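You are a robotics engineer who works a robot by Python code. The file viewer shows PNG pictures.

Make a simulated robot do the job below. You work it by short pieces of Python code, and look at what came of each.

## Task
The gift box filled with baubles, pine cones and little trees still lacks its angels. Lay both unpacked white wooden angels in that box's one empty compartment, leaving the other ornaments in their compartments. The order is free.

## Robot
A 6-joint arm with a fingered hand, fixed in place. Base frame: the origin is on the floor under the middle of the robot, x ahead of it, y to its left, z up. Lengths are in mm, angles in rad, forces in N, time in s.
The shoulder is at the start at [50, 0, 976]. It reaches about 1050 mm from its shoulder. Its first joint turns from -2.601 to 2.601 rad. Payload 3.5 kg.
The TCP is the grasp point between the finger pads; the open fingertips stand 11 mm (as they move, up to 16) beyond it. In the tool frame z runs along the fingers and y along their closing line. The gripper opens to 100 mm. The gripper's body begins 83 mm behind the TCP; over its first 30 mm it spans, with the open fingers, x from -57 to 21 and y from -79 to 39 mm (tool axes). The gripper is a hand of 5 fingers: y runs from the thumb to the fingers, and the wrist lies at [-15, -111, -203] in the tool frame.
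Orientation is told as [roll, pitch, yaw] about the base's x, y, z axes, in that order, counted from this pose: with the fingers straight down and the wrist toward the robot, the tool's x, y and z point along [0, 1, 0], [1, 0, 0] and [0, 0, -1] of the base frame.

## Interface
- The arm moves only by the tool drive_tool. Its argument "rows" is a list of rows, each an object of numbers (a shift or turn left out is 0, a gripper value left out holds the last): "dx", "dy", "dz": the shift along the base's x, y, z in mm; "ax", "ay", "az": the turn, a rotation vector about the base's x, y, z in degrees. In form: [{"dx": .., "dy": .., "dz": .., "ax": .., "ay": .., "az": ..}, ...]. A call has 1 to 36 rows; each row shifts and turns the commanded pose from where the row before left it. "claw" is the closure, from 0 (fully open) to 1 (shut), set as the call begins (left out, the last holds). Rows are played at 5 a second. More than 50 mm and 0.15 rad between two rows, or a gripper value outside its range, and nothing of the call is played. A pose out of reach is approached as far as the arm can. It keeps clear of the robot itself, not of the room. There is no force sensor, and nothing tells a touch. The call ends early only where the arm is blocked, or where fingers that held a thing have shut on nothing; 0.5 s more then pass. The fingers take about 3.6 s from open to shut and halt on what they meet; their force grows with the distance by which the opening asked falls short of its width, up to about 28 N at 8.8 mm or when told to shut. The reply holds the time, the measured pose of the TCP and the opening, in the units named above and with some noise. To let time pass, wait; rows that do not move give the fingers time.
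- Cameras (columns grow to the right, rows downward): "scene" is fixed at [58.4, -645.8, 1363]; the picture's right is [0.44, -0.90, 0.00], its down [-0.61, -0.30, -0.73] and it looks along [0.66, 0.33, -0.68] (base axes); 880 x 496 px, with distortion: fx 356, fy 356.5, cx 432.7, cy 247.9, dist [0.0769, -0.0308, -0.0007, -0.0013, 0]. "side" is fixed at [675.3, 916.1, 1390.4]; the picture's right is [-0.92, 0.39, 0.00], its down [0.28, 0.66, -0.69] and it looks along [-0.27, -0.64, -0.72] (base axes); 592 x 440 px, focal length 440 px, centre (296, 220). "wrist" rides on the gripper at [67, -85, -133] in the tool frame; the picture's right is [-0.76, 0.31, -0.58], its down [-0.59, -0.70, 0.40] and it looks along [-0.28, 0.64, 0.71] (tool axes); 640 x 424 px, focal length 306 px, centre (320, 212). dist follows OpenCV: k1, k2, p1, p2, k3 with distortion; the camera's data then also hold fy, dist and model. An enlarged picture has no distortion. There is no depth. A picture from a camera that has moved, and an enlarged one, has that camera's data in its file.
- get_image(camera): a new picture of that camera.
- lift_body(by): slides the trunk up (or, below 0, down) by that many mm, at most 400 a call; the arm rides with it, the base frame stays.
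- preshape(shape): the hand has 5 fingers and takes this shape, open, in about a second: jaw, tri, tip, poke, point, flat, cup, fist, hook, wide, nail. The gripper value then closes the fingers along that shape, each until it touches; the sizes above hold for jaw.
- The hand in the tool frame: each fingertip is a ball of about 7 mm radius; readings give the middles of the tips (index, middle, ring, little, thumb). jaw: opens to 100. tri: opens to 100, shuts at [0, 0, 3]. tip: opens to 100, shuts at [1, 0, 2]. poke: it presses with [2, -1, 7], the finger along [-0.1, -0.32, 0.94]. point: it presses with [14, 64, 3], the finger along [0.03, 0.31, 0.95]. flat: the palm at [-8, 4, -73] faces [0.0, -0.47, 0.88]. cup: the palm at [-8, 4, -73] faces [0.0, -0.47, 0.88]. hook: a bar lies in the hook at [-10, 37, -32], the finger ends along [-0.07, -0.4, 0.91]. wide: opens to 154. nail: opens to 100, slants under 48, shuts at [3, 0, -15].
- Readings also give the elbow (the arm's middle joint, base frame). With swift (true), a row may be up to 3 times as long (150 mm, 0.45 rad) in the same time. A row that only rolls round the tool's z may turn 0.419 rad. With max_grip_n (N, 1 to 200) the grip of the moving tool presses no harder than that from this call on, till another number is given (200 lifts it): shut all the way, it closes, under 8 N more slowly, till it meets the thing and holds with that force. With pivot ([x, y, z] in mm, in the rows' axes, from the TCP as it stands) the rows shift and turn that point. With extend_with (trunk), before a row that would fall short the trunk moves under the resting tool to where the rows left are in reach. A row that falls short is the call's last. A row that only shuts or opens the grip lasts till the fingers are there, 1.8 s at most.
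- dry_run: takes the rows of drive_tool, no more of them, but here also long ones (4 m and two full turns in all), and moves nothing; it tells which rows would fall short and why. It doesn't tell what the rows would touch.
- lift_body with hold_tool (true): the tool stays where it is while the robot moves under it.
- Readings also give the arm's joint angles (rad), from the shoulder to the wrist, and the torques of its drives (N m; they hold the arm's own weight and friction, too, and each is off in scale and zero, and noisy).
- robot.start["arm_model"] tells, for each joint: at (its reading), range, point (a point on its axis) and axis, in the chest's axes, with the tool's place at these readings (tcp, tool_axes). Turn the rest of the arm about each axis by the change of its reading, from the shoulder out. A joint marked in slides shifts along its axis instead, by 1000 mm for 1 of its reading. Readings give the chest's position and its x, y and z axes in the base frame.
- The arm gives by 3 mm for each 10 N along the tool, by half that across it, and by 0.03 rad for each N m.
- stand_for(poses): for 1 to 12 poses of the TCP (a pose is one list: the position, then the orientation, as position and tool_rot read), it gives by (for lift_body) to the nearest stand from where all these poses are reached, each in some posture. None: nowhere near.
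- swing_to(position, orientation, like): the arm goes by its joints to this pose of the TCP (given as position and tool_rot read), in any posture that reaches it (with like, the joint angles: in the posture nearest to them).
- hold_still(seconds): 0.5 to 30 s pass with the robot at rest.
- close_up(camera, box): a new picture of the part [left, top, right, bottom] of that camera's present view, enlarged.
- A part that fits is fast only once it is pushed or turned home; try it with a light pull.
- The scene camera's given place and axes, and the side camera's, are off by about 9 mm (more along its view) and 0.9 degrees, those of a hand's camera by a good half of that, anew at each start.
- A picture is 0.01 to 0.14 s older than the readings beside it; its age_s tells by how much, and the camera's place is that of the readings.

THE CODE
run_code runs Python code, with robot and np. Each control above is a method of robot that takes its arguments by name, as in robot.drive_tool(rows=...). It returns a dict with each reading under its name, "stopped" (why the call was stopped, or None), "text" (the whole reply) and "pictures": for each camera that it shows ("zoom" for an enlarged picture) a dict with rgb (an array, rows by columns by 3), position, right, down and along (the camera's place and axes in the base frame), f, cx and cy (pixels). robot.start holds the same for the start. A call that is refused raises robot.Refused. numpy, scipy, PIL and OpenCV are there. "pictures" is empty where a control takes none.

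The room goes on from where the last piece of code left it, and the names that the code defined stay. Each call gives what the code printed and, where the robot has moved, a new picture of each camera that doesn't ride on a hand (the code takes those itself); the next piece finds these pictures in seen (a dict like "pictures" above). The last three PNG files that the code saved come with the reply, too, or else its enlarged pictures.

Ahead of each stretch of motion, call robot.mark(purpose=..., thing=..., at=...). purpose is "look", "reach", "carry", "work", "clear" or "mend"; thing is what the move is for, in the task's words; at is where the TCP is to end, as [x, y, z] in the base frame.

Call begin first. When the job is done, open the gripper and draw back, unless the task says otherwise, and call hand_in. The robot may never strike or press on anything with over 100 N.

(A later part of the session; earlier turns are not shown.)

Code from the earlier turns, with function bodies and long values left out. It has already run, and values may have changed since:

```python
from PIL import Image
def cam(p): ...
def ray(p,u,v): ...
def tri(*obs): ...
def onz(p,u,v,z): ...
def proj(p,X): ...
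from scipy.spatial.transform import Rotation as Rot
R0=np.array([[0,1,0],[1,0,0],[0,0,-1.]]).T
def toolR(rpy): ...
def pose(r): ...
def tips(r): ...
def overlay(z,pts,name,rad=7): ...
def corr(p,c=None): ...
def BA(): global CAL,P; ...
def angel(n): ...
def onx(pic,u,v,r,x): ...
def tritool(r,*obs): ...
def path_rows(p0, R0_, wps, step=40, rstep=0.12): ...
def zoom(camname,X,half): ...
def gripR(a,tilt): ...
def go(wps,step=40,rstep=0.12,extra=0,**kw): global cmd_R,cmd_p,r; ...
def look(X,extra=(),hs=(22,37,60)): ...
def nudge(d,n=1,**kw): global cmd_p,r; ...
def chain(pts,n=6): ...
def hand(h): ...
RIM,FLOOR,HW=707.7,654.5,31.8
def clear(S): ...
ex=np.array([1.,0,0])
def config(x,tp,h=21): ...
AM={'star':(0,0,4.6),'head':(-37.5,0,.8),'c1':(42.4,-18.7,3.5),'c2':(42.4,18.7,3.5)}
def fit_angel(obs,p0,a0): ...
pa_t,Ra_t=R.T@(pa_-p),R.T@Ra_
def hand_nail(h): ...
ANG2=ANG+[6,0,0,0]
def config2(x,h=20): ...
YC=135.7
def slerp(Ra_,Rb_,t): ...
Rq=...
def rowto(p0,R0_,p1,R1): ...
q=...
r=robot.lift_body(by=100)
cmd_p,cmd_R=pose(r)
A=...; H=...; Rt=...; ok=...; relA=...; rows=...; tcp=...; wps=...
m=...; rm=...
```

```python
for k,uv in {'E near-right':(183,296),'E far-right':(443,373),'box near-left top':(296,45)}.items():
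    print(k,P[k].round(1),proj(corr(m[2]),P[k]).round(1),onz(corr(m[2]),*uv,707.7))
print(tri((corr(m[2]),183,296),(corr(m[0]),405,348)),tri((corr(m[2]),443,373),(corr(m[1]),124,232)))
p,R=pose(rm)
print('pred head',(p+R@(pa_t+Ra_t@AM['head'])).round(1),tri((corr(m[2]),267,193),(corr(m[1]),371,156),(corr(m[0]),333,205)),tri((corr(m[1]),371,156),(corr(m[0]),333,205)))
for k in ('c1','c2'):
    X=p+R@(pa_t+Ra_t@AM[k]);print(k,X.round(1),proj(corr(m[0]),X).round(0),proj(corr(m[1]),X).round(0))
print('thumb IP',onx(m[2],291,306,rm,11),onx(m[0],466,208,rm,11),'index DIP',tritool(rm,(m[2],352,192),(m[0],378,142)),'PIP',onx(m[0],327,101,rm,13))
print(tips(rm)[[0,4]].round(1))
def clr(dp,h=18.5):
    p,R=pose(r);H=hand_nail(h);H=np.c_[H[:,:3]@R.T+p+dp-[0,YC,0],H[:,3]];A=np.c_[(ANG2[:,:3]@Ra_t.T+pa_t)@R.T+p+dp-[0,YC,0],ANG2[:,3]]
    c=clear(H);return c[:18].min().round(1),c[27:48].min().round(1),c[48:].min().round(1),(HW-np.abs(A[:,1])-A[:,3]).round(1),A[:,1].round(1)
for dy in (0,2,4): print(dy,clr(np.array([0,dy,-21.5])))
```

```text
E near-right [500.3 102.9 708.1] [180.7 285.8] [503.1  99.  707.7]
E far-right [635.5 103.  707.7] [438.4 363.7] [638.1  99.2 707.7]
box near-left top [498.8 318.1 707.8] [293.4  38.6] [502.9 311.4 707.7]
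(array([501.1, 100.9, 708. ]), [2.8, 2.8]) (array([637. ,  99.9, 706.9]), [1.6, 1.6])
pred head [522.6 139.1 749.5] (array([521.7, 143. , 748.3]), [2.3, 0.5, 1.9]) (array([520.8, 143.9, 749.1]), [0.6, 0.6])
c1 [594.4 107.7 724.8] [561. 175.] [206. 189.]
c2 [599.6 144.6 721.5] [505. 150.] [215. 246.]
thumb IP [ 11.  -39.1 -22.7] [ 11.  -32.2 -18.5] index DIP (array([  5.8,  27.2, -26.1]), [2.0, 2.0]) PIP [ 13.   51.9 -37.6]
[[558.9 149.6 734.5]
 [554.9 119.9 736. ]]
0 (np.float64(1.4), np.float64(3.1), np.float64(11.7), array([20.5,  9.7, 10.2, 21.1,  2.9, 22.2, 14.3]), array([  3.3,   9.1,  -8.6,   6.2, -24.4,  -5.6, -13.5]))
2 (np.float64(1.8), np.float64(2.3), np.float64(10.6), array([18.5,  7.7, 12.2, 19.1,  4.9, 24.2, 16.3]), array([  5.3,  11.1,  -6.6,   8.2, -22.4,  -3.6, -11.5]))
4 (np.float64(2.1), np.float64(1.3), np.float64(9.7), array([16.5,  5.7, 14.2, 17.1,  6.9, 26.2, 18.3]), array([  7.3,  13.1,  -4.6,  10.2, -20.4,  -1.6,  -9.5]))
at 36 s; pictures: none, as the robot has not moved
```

```python
for dyaw,dl in [(7,0),(7,-2),(6,-3),(5,-4),(3,-4),(0,0)]:
    dR=Rot.from_euler('z',dyaw,degrees=True).as_matrix()@Rot.from_euler('y',dl,degrees=True).as_matrix()
    R1=dR@cmd_R;c=cmd_p+cmd_R@[3,0,-15]+[2,-0.3,-21.3];p1=c-R1@[3,0,-15]
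    o=robot.dry_run(rows=path_rows(cmd_p,cmd_R,[(p1,R1)],8,.05))
    if o['text'].startswith('every'): break
print(dyaw,dl)
robot.mark(purpose='carry',thing='first white wooden angel',at=p1.round(1).tolist())
go([(p1,R1)],8,.05);print(clr(np.zeros(3)),tips(r)[[0,4]].round(1))
m=look(tips(r)[[0,4]].mean(0),hs=(28,37,150));rm=r
```

```text
7 0
5 rows; stopped None t 37.0 pos [558.  135.4 698.4] err [-0.2 -0.2  1.1] [-0.42  0.4  -0.22] w 15.2 tips [3.3, 14.7, -15.2] [3.2, -15.3, -14.9] q [-0.059, 1.272, 0.0, 0.133, 0.607, -1.536, -1.478] tq [-0.49, 18.14, 0.71, -7.23, 0.86, -0.34, 0.09]
(np.float64(1.7), np.float64(2.2), np.float64(9.7), array([23. , 10.1,  9.5, 15.7,  8. , 27.8, 19.8]), array([  0.8,   8.7,  -9.3,  11.6, -19.3,  -0. ,  -8. ])) [[560.  151.  712.9]
 [559.4 121.1 714.5]]
at 37 s; pictures: scene, side, a.png, b.png, c.png
```

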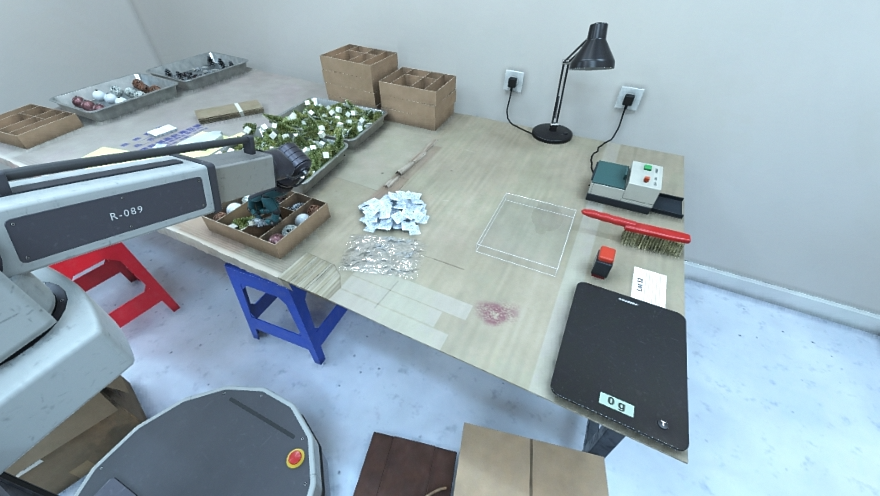

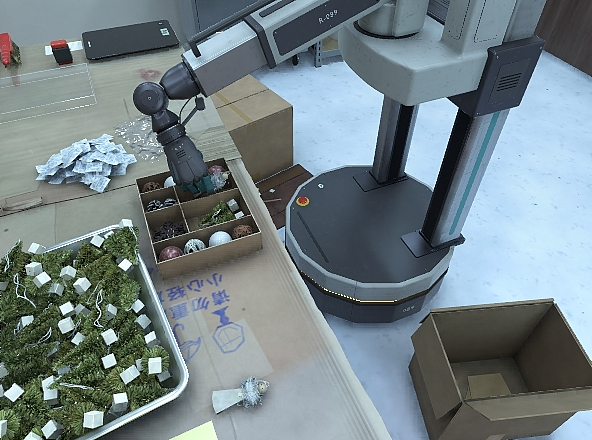

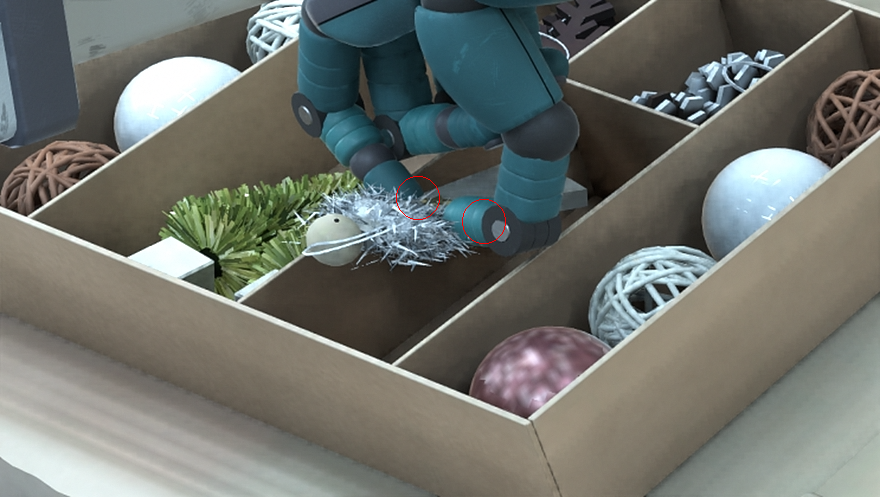

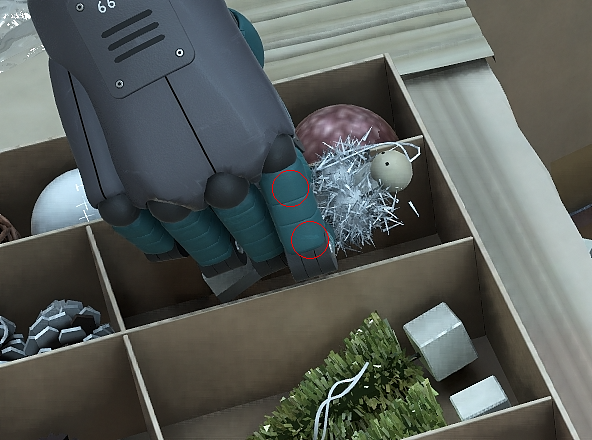

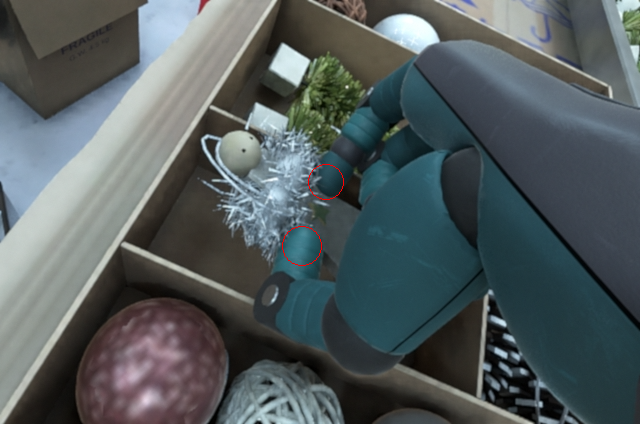

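```python
hd,e=tri((corr(m[0]),334,240),(corr(m[1]),391,171));print(hd,e,onz(corr(m[2]),122,244,707.7),onz(corr(m[2]),210,105,707.7))
if abs(hd[1]-YC)<9:
    robot.mark(purpose='clear',thing='first white wooden angel',at=(cmd_p+[0,0,40]).round(1).tolist())
    nudge([0,0,0],claw=0.68)
    m=look(np.array([565,136,680]),hs=(32,37,190));rm=r
```

```text
[522.5 141.2 727. ] [0.7, 0.7] [503.7  98.6 707.7] [503.3 164.7 707.7]
stopped None t 38.5 pos [558.1 135.4 698.7] err [-0.1 -0.2  1.4] w 32.6 tips [2.6, 23.0, -13.7] [2.1, -23.5, -15.0] tq [-0.49, 17.82, 0.65, -6.98, 0.84, -0.38, 0.02]
at 39 s; pictures: scene, side, a.png, b.png, c.png
```

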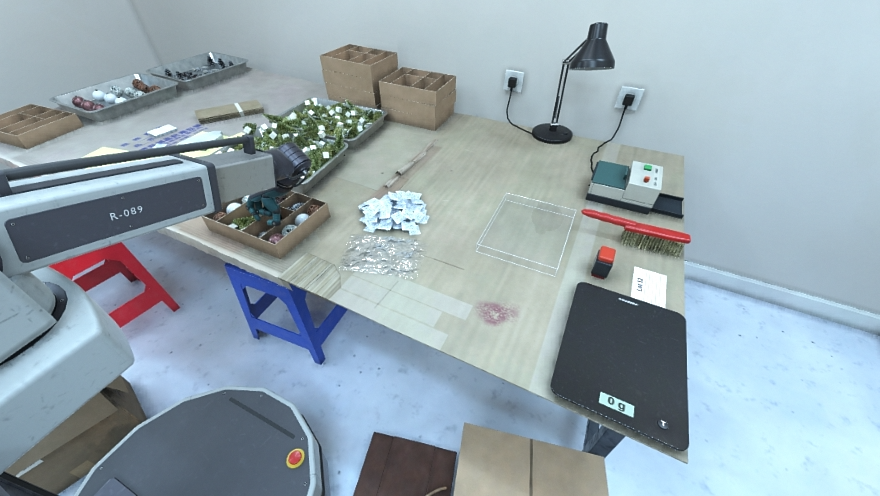

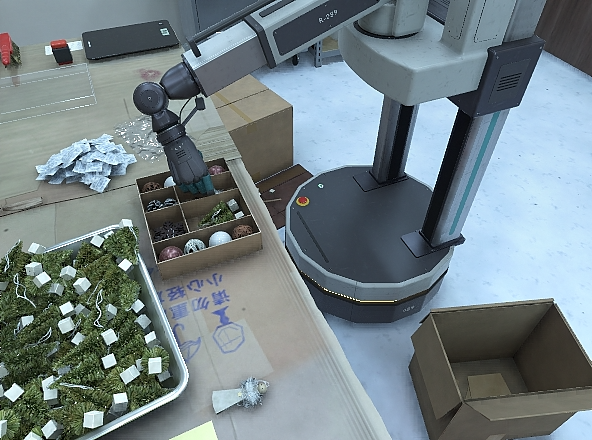

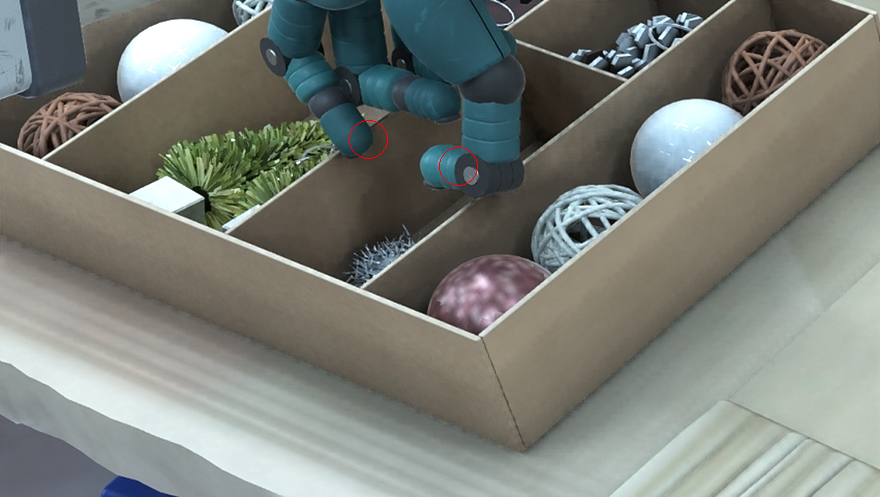

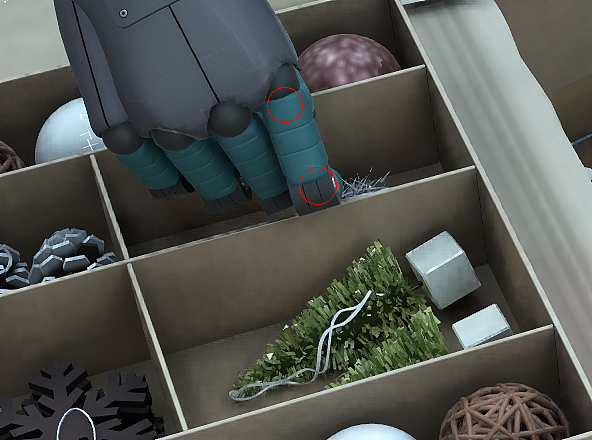

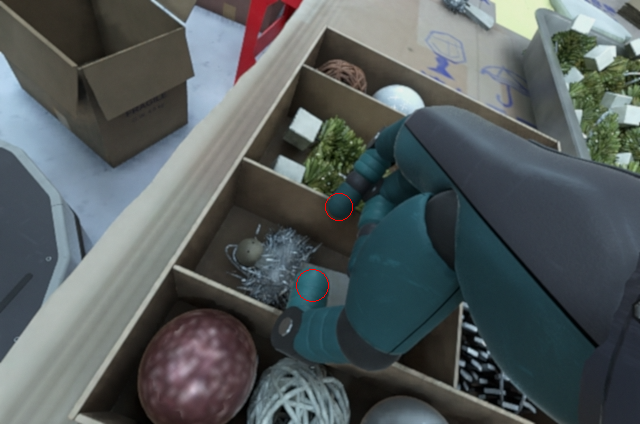

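```python
print('A head in box',onz(corr(m[2]),250,251,666))
sd=dict(seen['side']);sd['cam']='side'
print('tray',[onz(corr(sd),*uv,z) for uv in ((188,380),(133,230),(175,398)) for z in (700,730)])
zb=zoom('side',P['B star'],37);print([proj(corr(zb),P['B '+k]).round(0) for k in ('head','star','c1','c2')]);overlay(corr(zb),[P['B '+k] for k in ('head','star','c1','c2')],'a.png',rad=2)
aB,_=angel('B');nB=np.array([-aB[1],aB[0],0]);RB=gripR(aB,0)
tB=np.r_[(P['B star']+1.5*aB)[:2],658.5];pB=tB-RB@[2.3,-0.2,-14.4];print(pB)
wps=[(cmd_p+[0,6,30],slerp(cmd_R,RB,.08)),(cmd_p+[5,65,45],slerp(cmd_R,RB,.25)),(np.array([595,400,738]),slerp(cmd_R,RB,.8)),(pB+[-8,-35,58],RB),(pB+[0,0,24],RB)]
rows=path_rows(cmd_p,cmd_R,wps,38,.1)
print(len(rows),robot.dry_run(rows=rows+[{'dz':-26},{'dx':3,'dy':3}])['text'])
def rpy(R): return Rot.from_matrix(R@R0.T).as_euler('xyz').tolist()
print(robot.stand_for(poses=[pB.tolist()+rpy(RB),(cmd_p+[25,0,0]).tolist()+rpy(cmd_R)])['text'])
```

```text
A head in box [527.  135.1 666. ]
tray [array([713.6, 567.1, 700. ]), array([711.9, 582.2, 730. ]), array([744.3, 200.4, 700. ]), array([741.2, 231.6, 730. ]), array([738.9, 587.6, 700. ]), array([736.1, 601.9, 730. ])]
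[array([427., 189.]), array([295., 220.]), array([136., 205.]), array([155., 336.])]
[646.32560302 605.03167176 644.1       ]
16 every row is in reach
fingertips at the last pose, as now bent (base frame): [[652.0, 632.0, 656.0], [658.0, 595.0, 676.0], [672.0, 587.0, 685.0], [681.0, 587.0, 692.0], [645.0, 584.0, 657.0]]
by: None
at 39 s; pictures: scene, side, a.png
```

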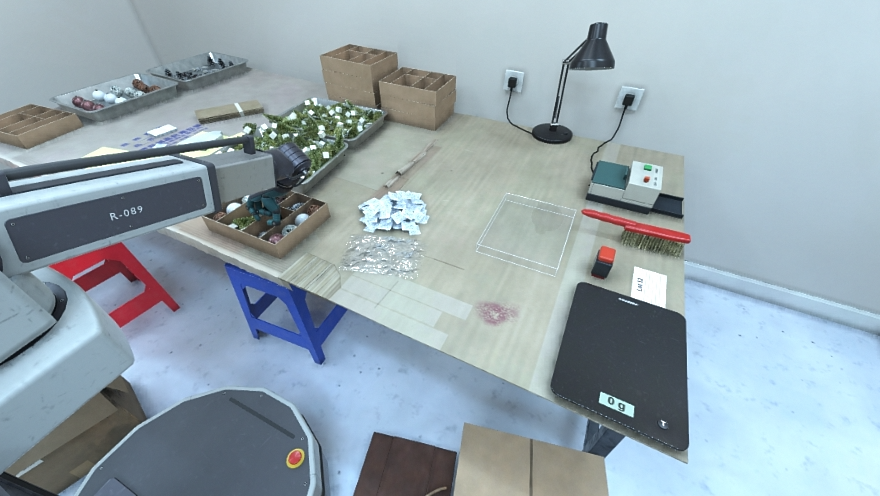

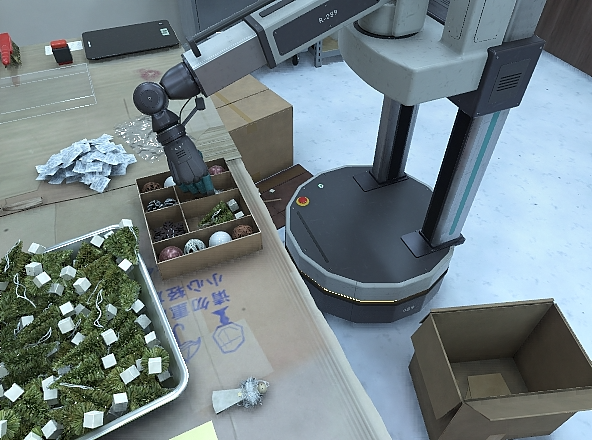

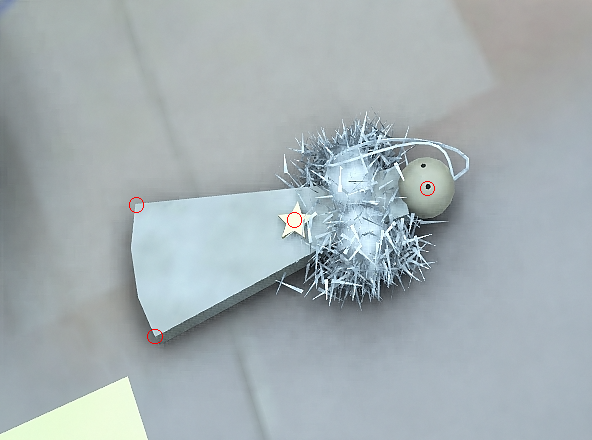

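```python
robot.mark(purpose='reach',thing='second white wooden angel',at=pB.round(1).tolist())
go(wps,38,.1,claw=0.67)
d=tips(r)[[0,4]].mean(0)-P['B star'];print(d@aB,d@nB,tips(r)[[0,4]].round(1),r['chest position'])
m=look(P['B star']+[15,0,15],[P['B star'],P['B head']],hs=(32,55,110));rm=r
```

```text
16 rows; stopped None t 42.2 pos [648.3 605.  666.6] err [ 2.  -0.  -1.5] [-0.25  0.27  0.1 ] w 32.6 tips [2.6, 23.0, -13.7] [2.1, -23.5, -15.0] q [-0.688, 1.318, 0.0, 0.321, 0.552, -0.897, -1.002] tq [-0.31, 23.73, 0.85, -5.85, 0.72, 0.45, 0.02]
3.4678210003382426 0.2571000371900129 [[648.9 628.2 680.2]
 [643.1 582.1 681.7]] [-0.4, 2.2, 1072.4]
at 42 s; pictures: scene, side, a.png, b.png, c.png
```

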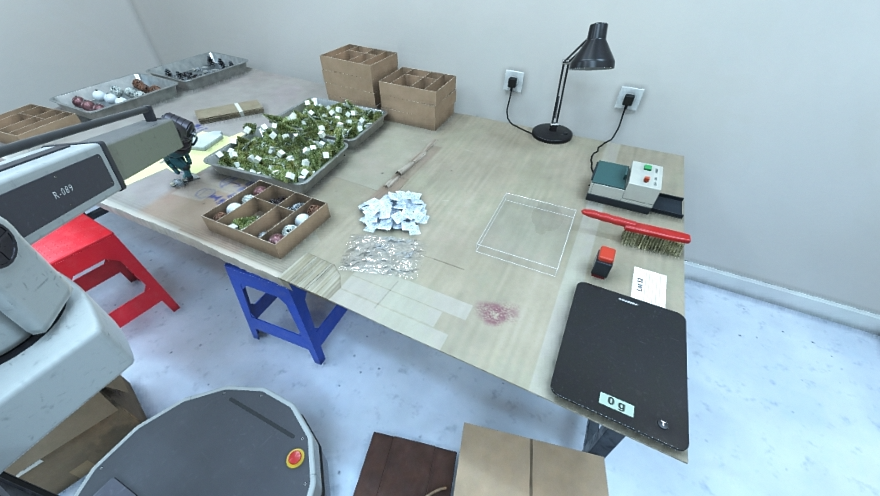

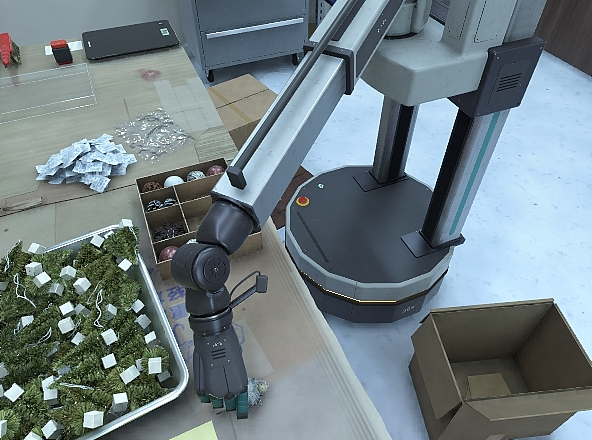

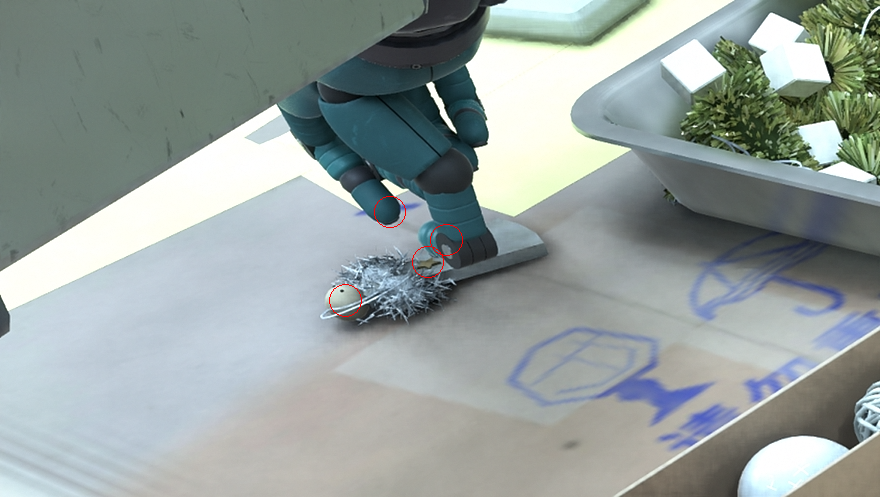

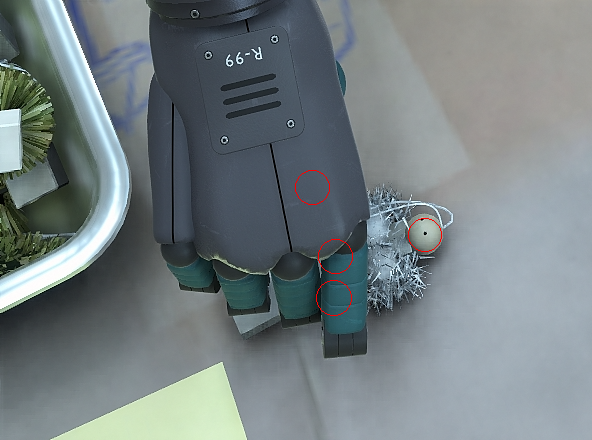

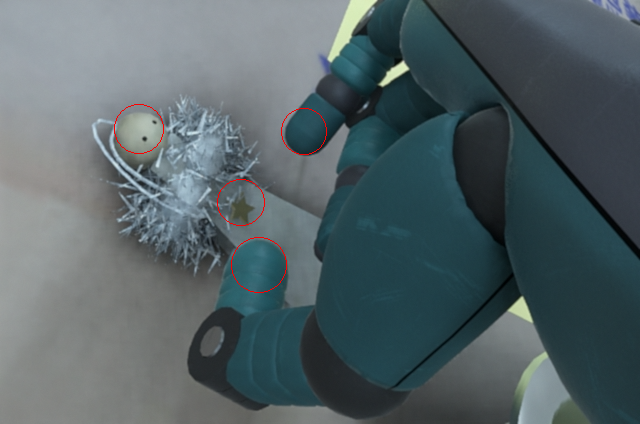

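```python
go([(cmd_p-1.8*aB-0.8*nB+[0,0,-23.0],cmd_R)],step=8)
def touching(): return r['joint torques'][1]<21.8 or r['fingertips'][4][2]<-15.25
for i in range(3):
    if touching(): break
    nudge([0,0,-1.1])
d=tips(r)[[0,4]].mean(0)-P['B star'];print(touching(),d@aB,d@nB,tips(r)[[0,4]].round(1))
if touching() and -1.5<d@aB<5 and abs(d@nB)<3:
    nudge([0,0,0],claw=1.0,max_grip_n=4.5)
    print('gap',np.linalg.norm(np.subtract(r['fingertips'][0],r['fingertips'][4])),tips(r)[[0,4]].round(1))
m=look(tips(r)[[0,4]].mean(0),hs=(22,37,80));rm=r
```

```text
5 rows; stopped None t 43.6 pos [646.4 604.1 644.9] err [ 2.  -0.4 -0.2] [-0.27  0.15  0.11] w 32.6 tips [2.6, 23.0, -13.7] [2.1, -23.5, -15.0] q [-0.688, 1.29, 0.0, 0.325, 0.564, -0.873, -1.019] tq [-0.35, 23.81, 0.69, -7.11, 0.66, 0.36, 0.06]
stopped None t 44.1 pos [645.9 604.4 644.4] err [ 1.5 -0.1  0.4] w 33.1 tips [2.6, 23.0, -13.7] [2.1, -23.5, -15.0] tq [-0.31, 21.55, 0.71, -6.0, 0.42, 0.28, -0.03]
True 1.1441793369537412 -0.6953014821374364 [[646.5 627.6 658. ]
 [640.7 581.4 659.5]]
stopped None t 45.8 pos [646.  604.2 644.6] err [ 1.6 -0.3  0.6] w 15.7 tips [3.2, 13.8, -15.9] [2.7, -16.8, -16.9] tq [-0.39, 23.61, 0.8, -5.88, 0.52, 0.42, -0.02]
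gap 30.620418024579614 [[644.8 618.4 660.4]
 [641.1 588.  661.6]]
at 46 s; pictures: scene, side, a.png, b.png, c.png
```

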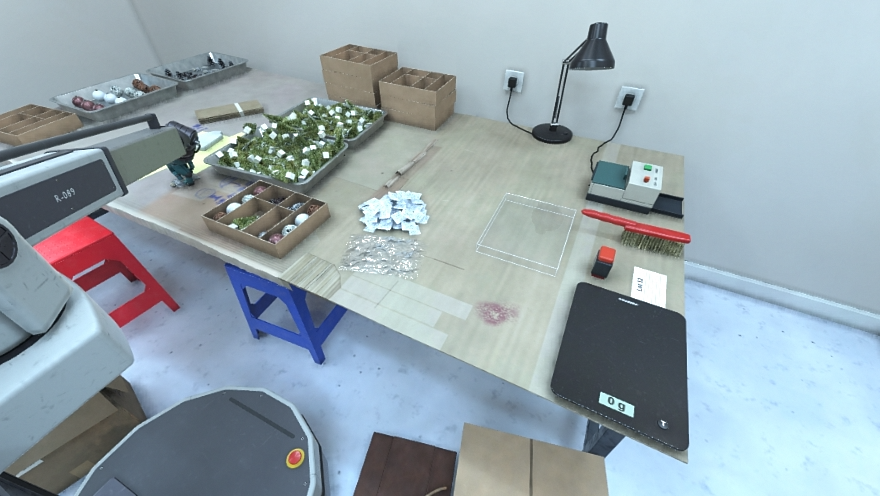

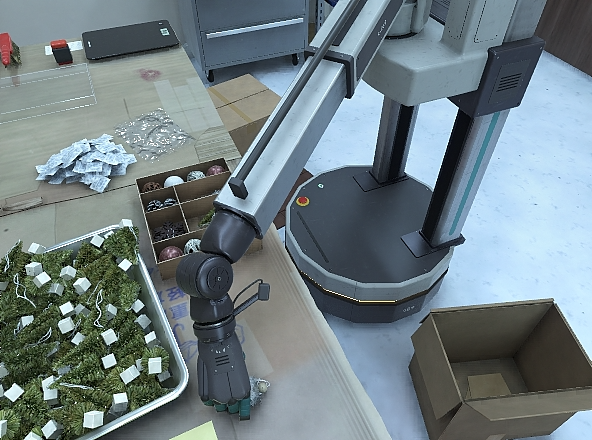

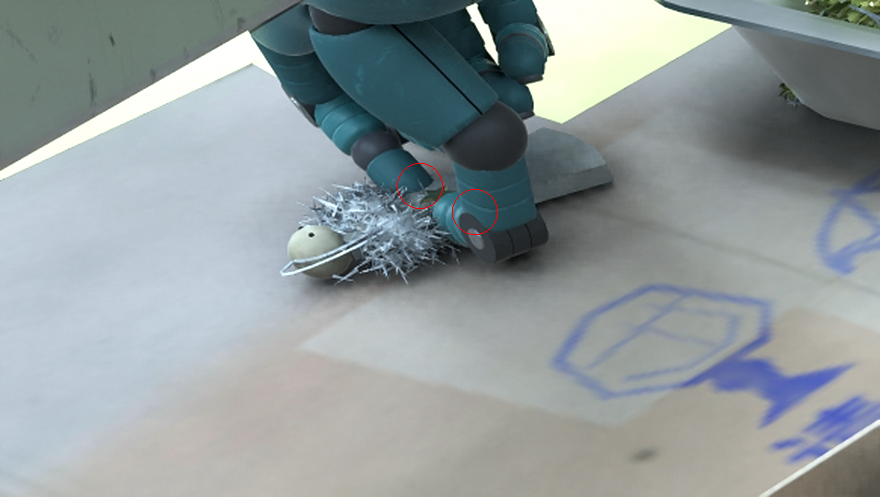

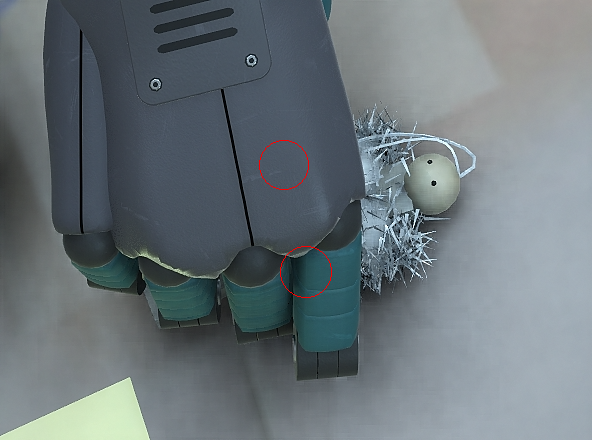

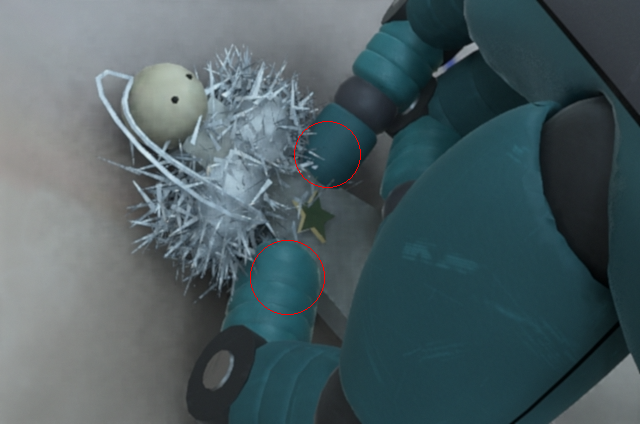

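```python
ok=None
for lean,yw in [(18,-2),(16,-3),(14,-4),(12,-5),(10,-6),(6,-6)]:
    H,A,Ra,tcp,Rt=config2([-0.5,713.6,-3.3,lean,yw]);relB=tcp+[581,YC,0]
    p0=cmd_p+[0,0,20]
    wps=[(p0+[-8,-18,40],cmd_R),(np.array([605,420,742]),slerp(cmd_R,Rt,.4)),(relB+[0,65,48],slerp(cmd_R,Rt,.8)),(relB+[0,10,39],slerp(cmd_R,Rt,.92)),(relB+[0,0,18],Rt)]
    rows=[{'dz':4},{'dz':8},{'dz':8}]+path_rows(p0,cmd_R,wps,36,.1)
    o=robot.dry_run(rows=rows+[{'dz':-20}])
    if o['text'].startswith('every'): ok=(lean,yw);break
print(ok,relB,clear(H).min(),clear(A).min())
if ok:
    robot.mark(purpose='carry',thing='second white wooden angel',at=relB.round(1).tolist())
    r=robot.drive_tool(rows=rows);cmd_p,cmd_R=wps[-1]
    print(r['text'],np.array(r['position'])-cmd_p)
    m=look(tips(r)[[0,4]].mean(0)-[0,0,15],hs=(35,45,190));rm=r
```

```text
(16, -3) [579.70500824 134.38905145 698.37944289] 1.227631249479904 5.917839079726306
t: 50.3
position: [581.0, 135.7, 717.2]
tool_rot: [0.285, 0.065, 1.521]
gripper_width: 15.7
shape: nail
fingertips: [[3.0, 14.6, -14.4], [-8.1, -15.1, -42.7], [-22.7, -19.7, -50.1], [-32.8, -16.6, -57.9], [1.8, -16.7, -15.9]]
joint angles: [-0.054, 1.312, 0.0, 0.14, 0.611, -1.527, -1.457]
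joint torques: [-0.05, 18.9, 0.6, -5.39, 0.92, -0.32, 0.0]
elbow: [549.6, 26.6, 939.4]
joints allow a turn about the tool's z of: [3.316, -0.873]
trunk travel left (down, up): [-571.0, 139.0]
chest position: [-1.4, -0.3, 1072.9]
chest axes: [[1.0, -0.0001, 0.0005], [0.0001, 1.0, -0.0008], [-0.0005, 0.0008, 1.0]] [1.29499176 1.31094855 0.82055711]
at 50 s; pictures: scene, side, a.png, b.png, c.png
```

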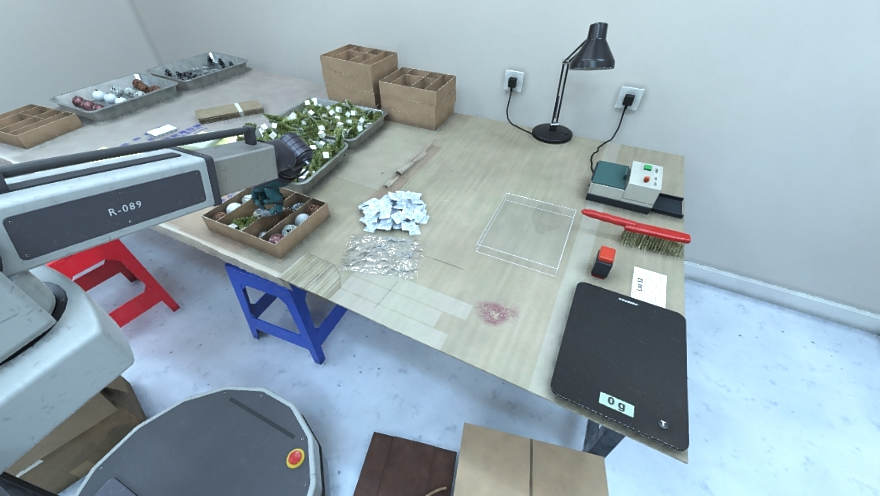

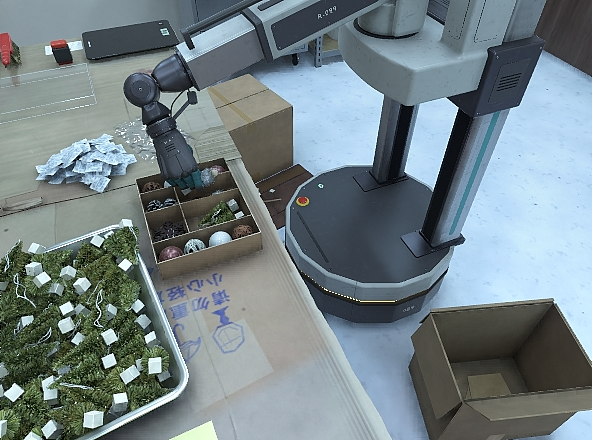

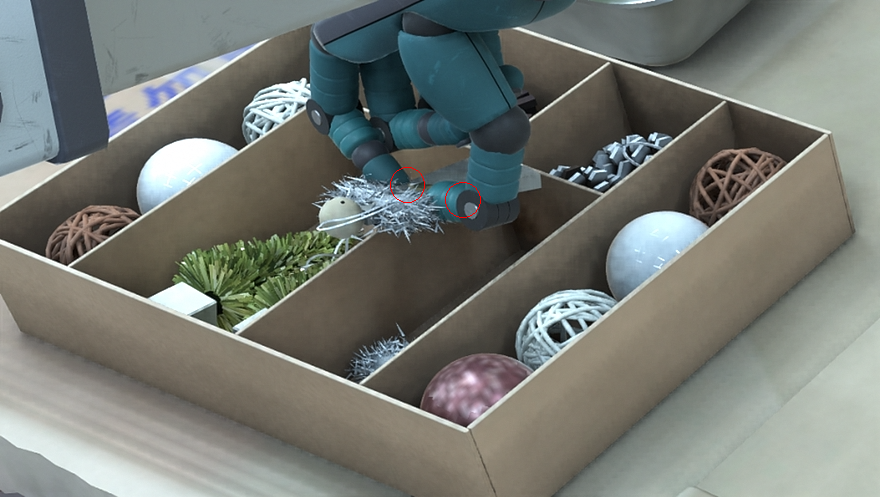

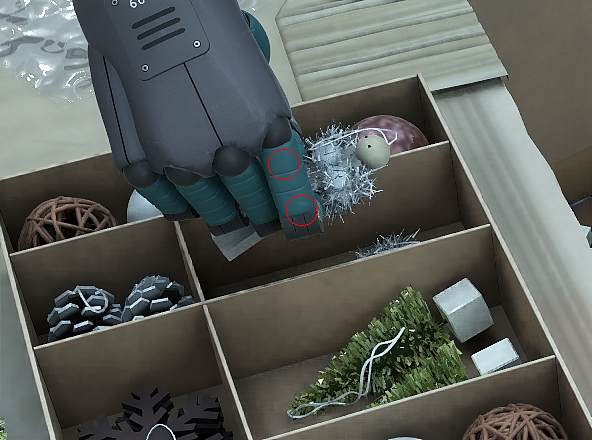

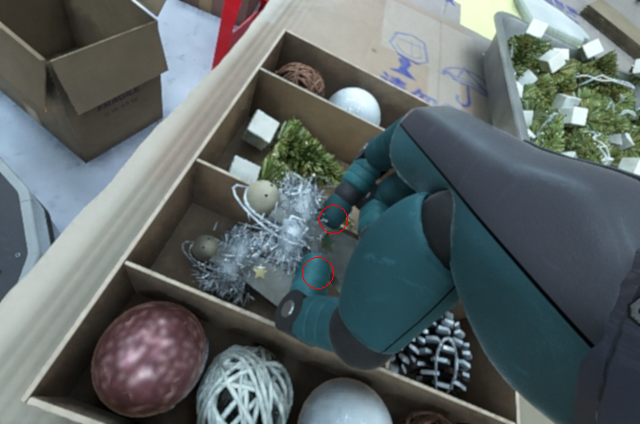

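```python
pb_,Rb_=fit_angel([('head',m[0],339,217),('head',m[1],372,151),('c1',m[0],541,177),('c2',m[1],229,257)],np.array([583,135,731.]),ex)
print({k:(pb_+Rb_@AM[k]).round(1) for k in AM},'end',(pb_+Rb_@[45.3,0,0]).round(1),Rb_[:,0].round(2))
ang=np.degrees(np.arctan2(Rb_[1,0],Rb_[0,0]));endx=(pb_+Rb_@[45.3,0,3.5])[0]
for dyaw in (np.clip(-ang,-6,6),np.clip(-ang,-3,3),0):
    R1=Rot.from_euler('z',dyaw,degrees=True).as_matrix()@cmd_R
    c=cmd_p+cmd_R@[3,0,-15]+[np.clip(626-endx,-6,2),np.clip(YC-0.5-pb_[1],-4,4),713.2-tips(r)[[0,4]].mean(0)[2]];p1=c-R1@[3,0,-15]
    if robot.dry_run(rows=path_rows(cmd_p,cmd_R,[(p1,R1)],8,.05))['text'].startswith('every'): break
print(ang,dyaw,p1-cmd_p)
go([(p1,R1)],8,.05);print(clr(np.zeros(3)),tips(r)[[0,4]].round(1))
m=look(tips(r)[[0,4]].mean(0),hs=(28,37,150));rm=r
```

```text
fit [ 1.5 -1.3  2.8  0.1  0.1 -0.  -0.3  0.3]
{'star': array([580.2, 138.5, 735.8]), 'head': array([543.9, 141.1, 745.6]), 'c1': array([618.7, 116.2, 722.8]), 'c2': array([619.8, 153.1, 716.6])} end [620.7 133.9 715.5] [ 0.93 -0.09 -0.35]
-5.263984127192223 5.263984127192223 [  2.07986174  -2.71113864 -19.24972635]
5 rows; stopped None t 51.7 pos [583.1 131.6 697.3] err [ 1.3 -0.1  0.2] [-0.54  0.08  0.09] w 15.7 tips [3.0, 14.6, -14.4] [1.8, -16.7, -15.9] q [-0.058, 1.286, 0.0, 0.155, 0.588, -1.55, -1.543] tq [-0.71, 18.22, 0.69, -6.89, 0.74, -0.49, -0.01]
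(np.float64(0.1), np.float64(2.8), np.float64(10.6), array([18.6, 14.9,  4.8, 17. ,  6.7, 26.6, 18.6]), array([ -5.2,   3.9, -14. ,  10.3, -20.6,  -1.2,  -9.2])) [[583.6 147.2 711. ]
 [586.4 116.1 714.2]]
at 52 s; pictures: scene, side, a.png, b.png, c.png
```

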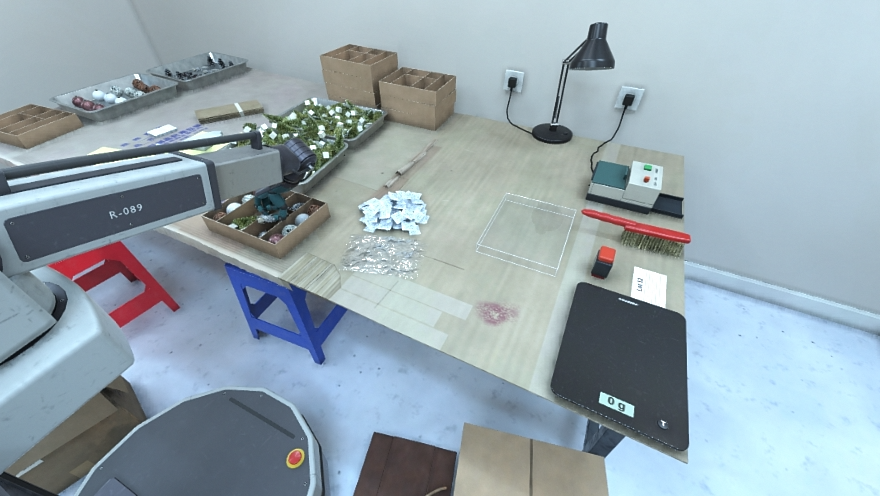

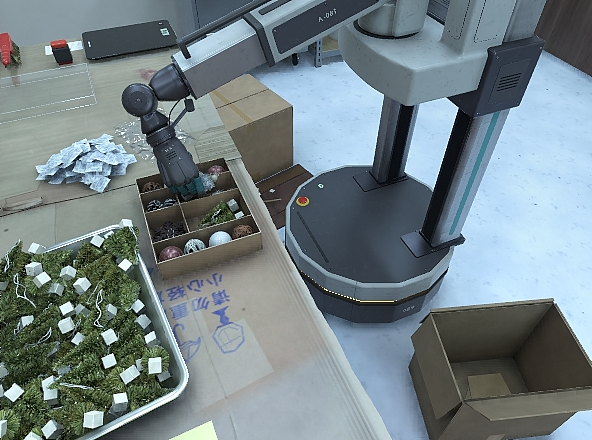

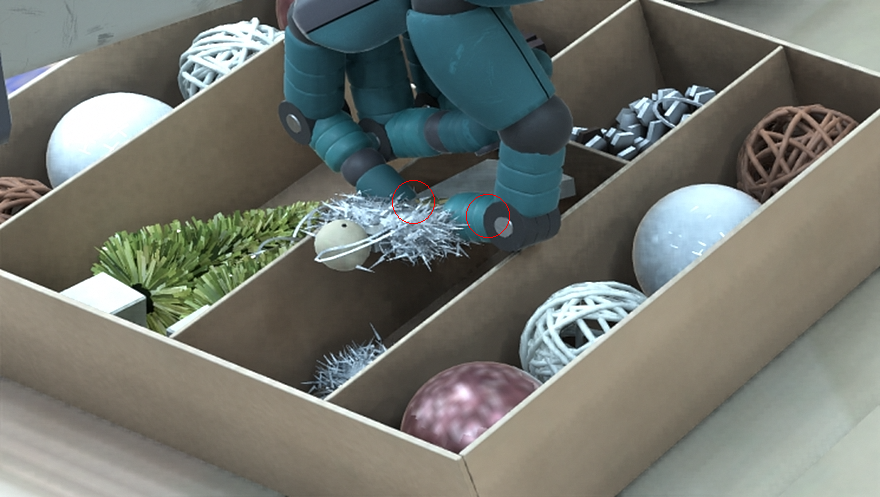

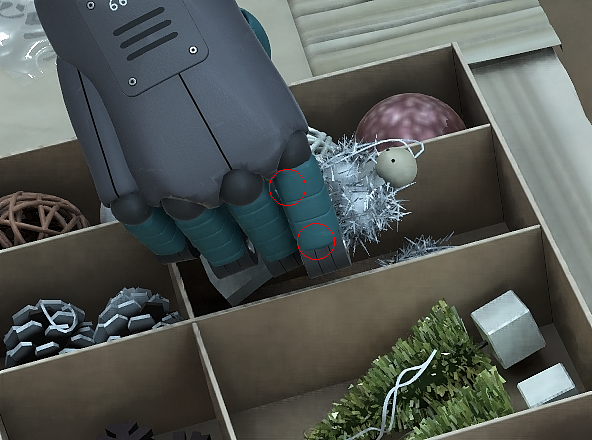

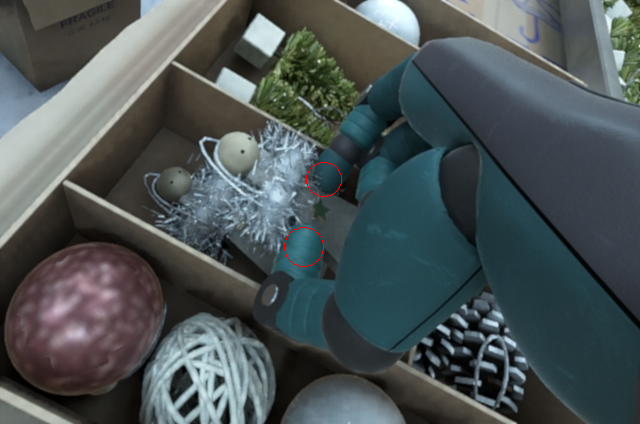

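```python
robot.mark(purpose='clear',thing='second white wooden angel',at=[560,150,800])
r=robot.drive_tool(rows=[{'dz':0.8,'dy':0.7},{'dz':0}],claw=0.68);cmd_p=cmd_p+[0,.7,.8]
print(r['t'],r['gripper_width'],r['fingertips'],r['joint torques'])
m=look(np.array([575,136,685]),hs=(32,37,170));rm=r
```

```text
52.5 19.3 [[3.0, 15.4, -14.3], [-7.6, -15.7, -41.7], [-23.0, -18.5, -48.9], [-32.6, -17.2, -57.2], [2.4, -18.3, -15.4]] [-0.46, 18.44, 0.65, -6.57, 0.81, -0.4, 0.01]
at 53 s; pictures: scene, side, a.png, b.png, c.png
```

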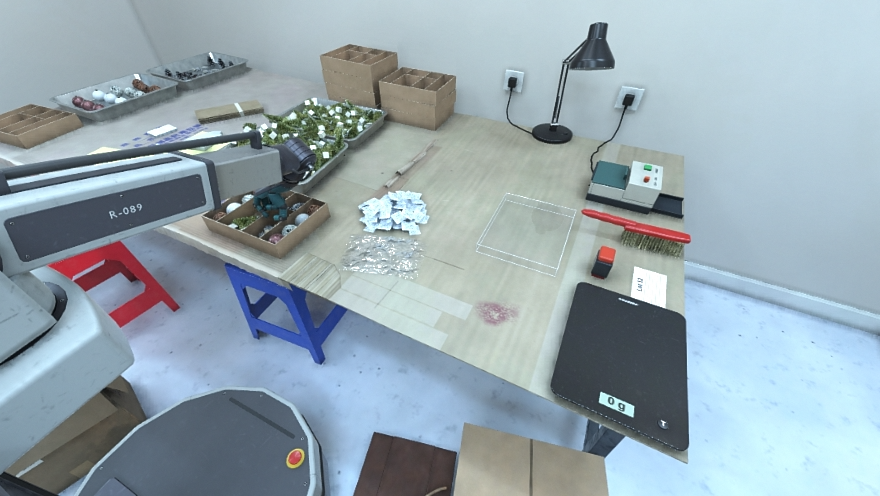

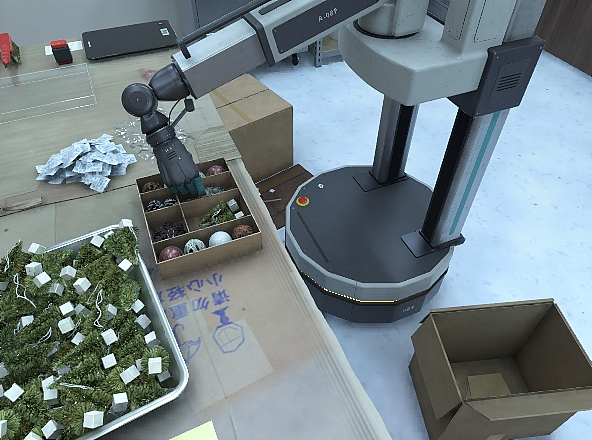

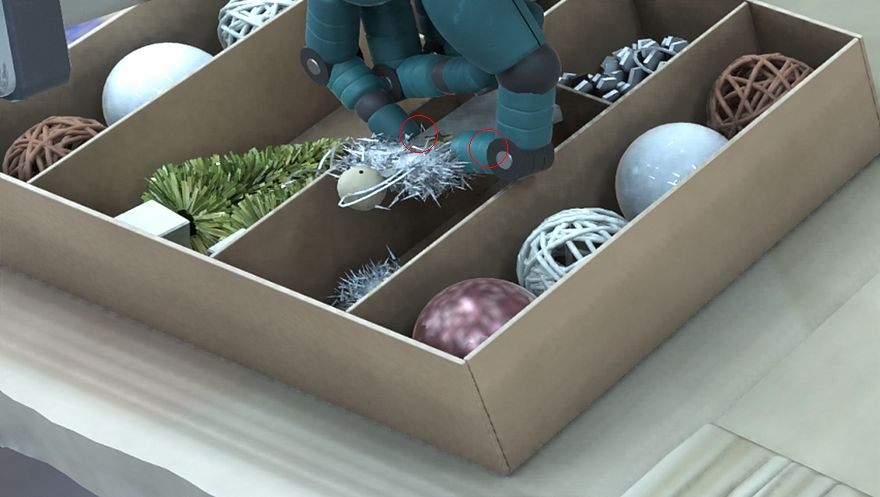

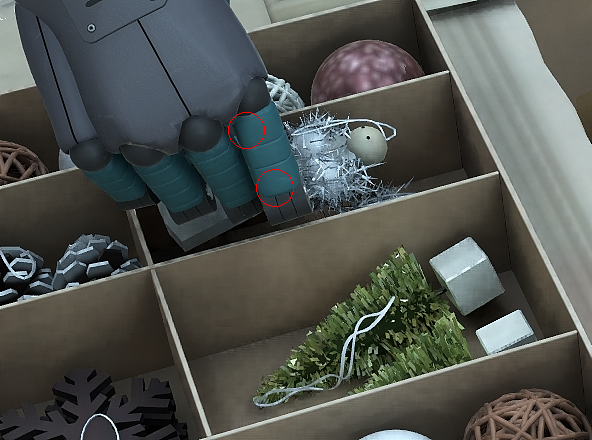

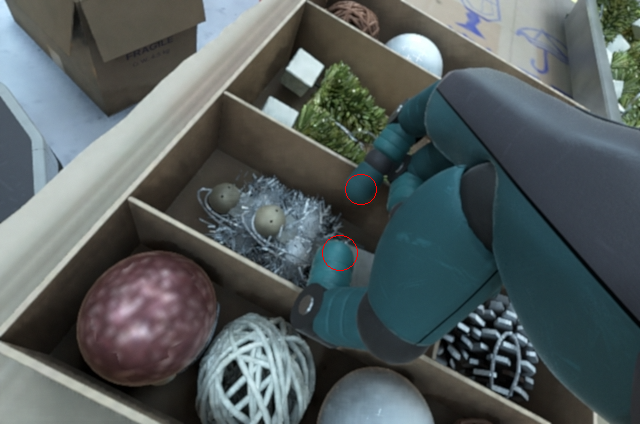

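```python
Rend=toolR([0,0,np.radians(78)]);pend=np.array([560,135,830.])
wps=[(cmd_p+[0,0,40],slerp(cmd_R,Rend,.25)),(pend,Rend)]
rows=path_rows(cmd_p,cmd_R,wps,16,.08);o=robot.dry_run(rows=rows);print(len(rows),o['text'])
if o['text'].startswith('every'):
    robot.mark(purpose='clear',thing='second white wooden angel',at=pend.tolist())
    go(wps,16,.08,claw=0.0,max_grip_n=200)
f1=robot.close_up(camera='side',box=[125,145,275,285])['pictures']['zoom']
f2=robot.close_up(camera='scene',box=[190,165,345,270])['pictures']['zoom']
f3=zoom('wrist',np.array([568,136,680]),80)
for z,n in zip((f1,f2,f3),'abc'): Image.fromarray(z['rgb']).save(n+'.png')
```

```text
11 every row is in reach
fingertips at the last pose, as now bent (base frame): [[564.0, 158.0, 844.0], [566.0, 119.0, 868.0], [580.0, 112.0, 877.0], [590.0, 112.0, 886.0], [554.0, 112.0, 845.0]]
11 rows; stopped None t 55.4 pos [559.8 135.4 830. ] err [-0.2  0.4  0. ] [-0.22  0.34  0.04] w 99.3 tips [0.6, 55.5, 0.3] [0.5, -57.2, 2.7] q [-0.045, 1.492, 0.0, 0.026, 0.635, -1.361, -1.41] tq [-0.72, 15.69, 0.7, -1.12, 0.82, 0.06, 0.0]
at 55 s; pictures: scene, side, a.png, b.png, c.png
```

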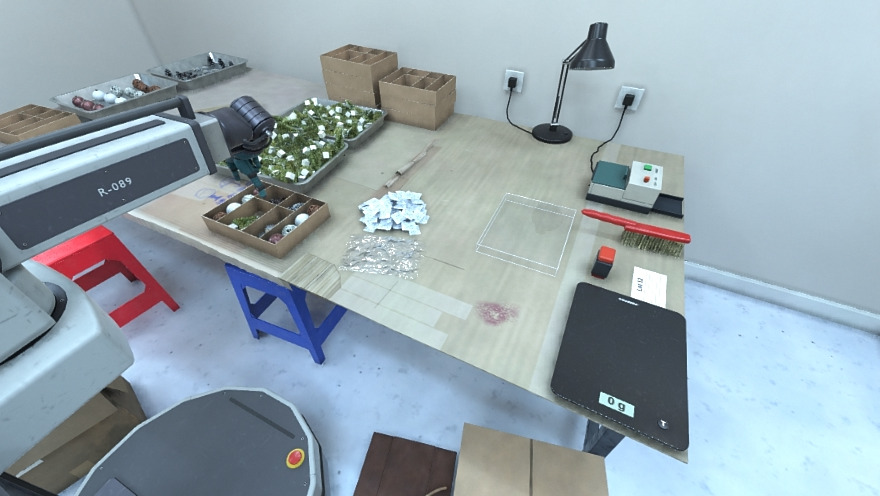

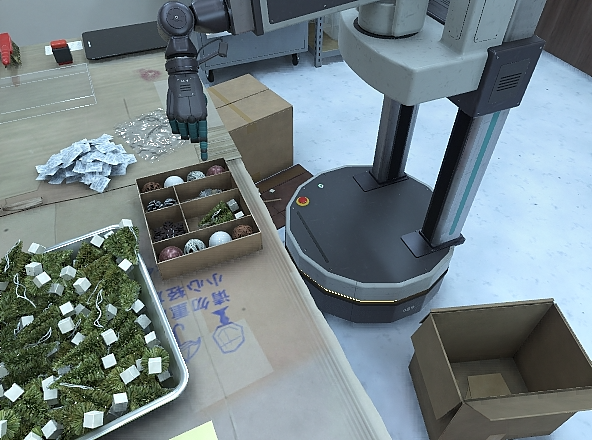

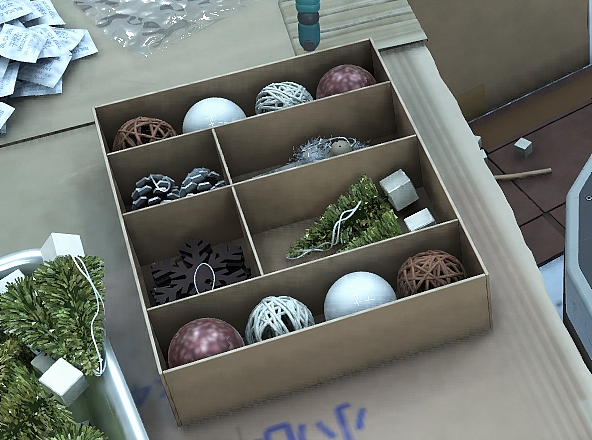

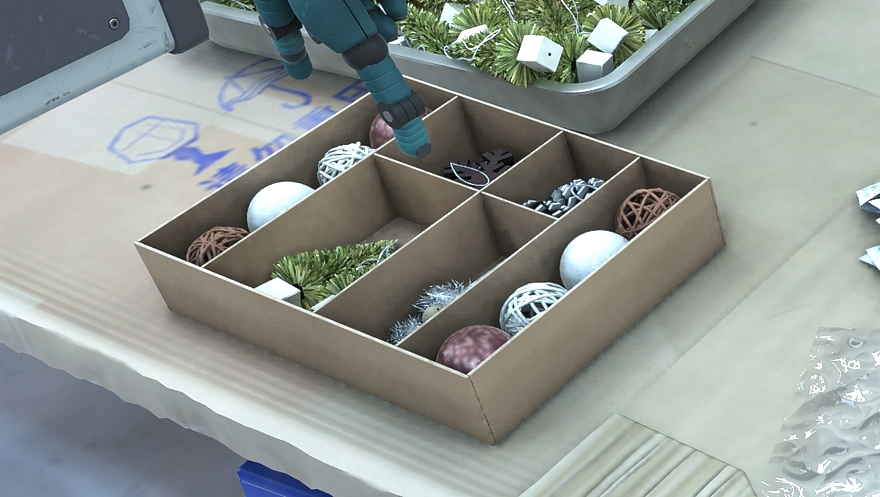

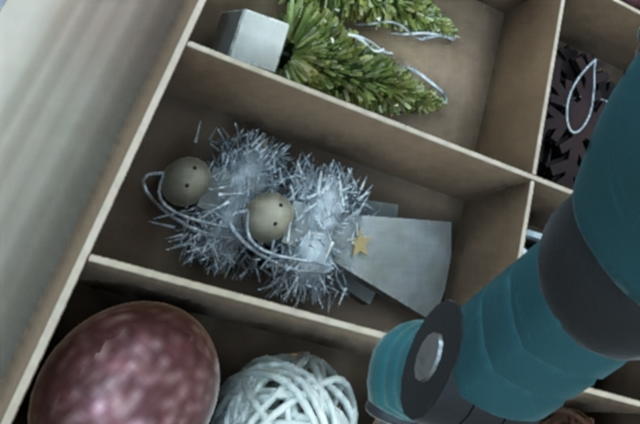

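Request:
hand_in()

```text
Handed in.
```

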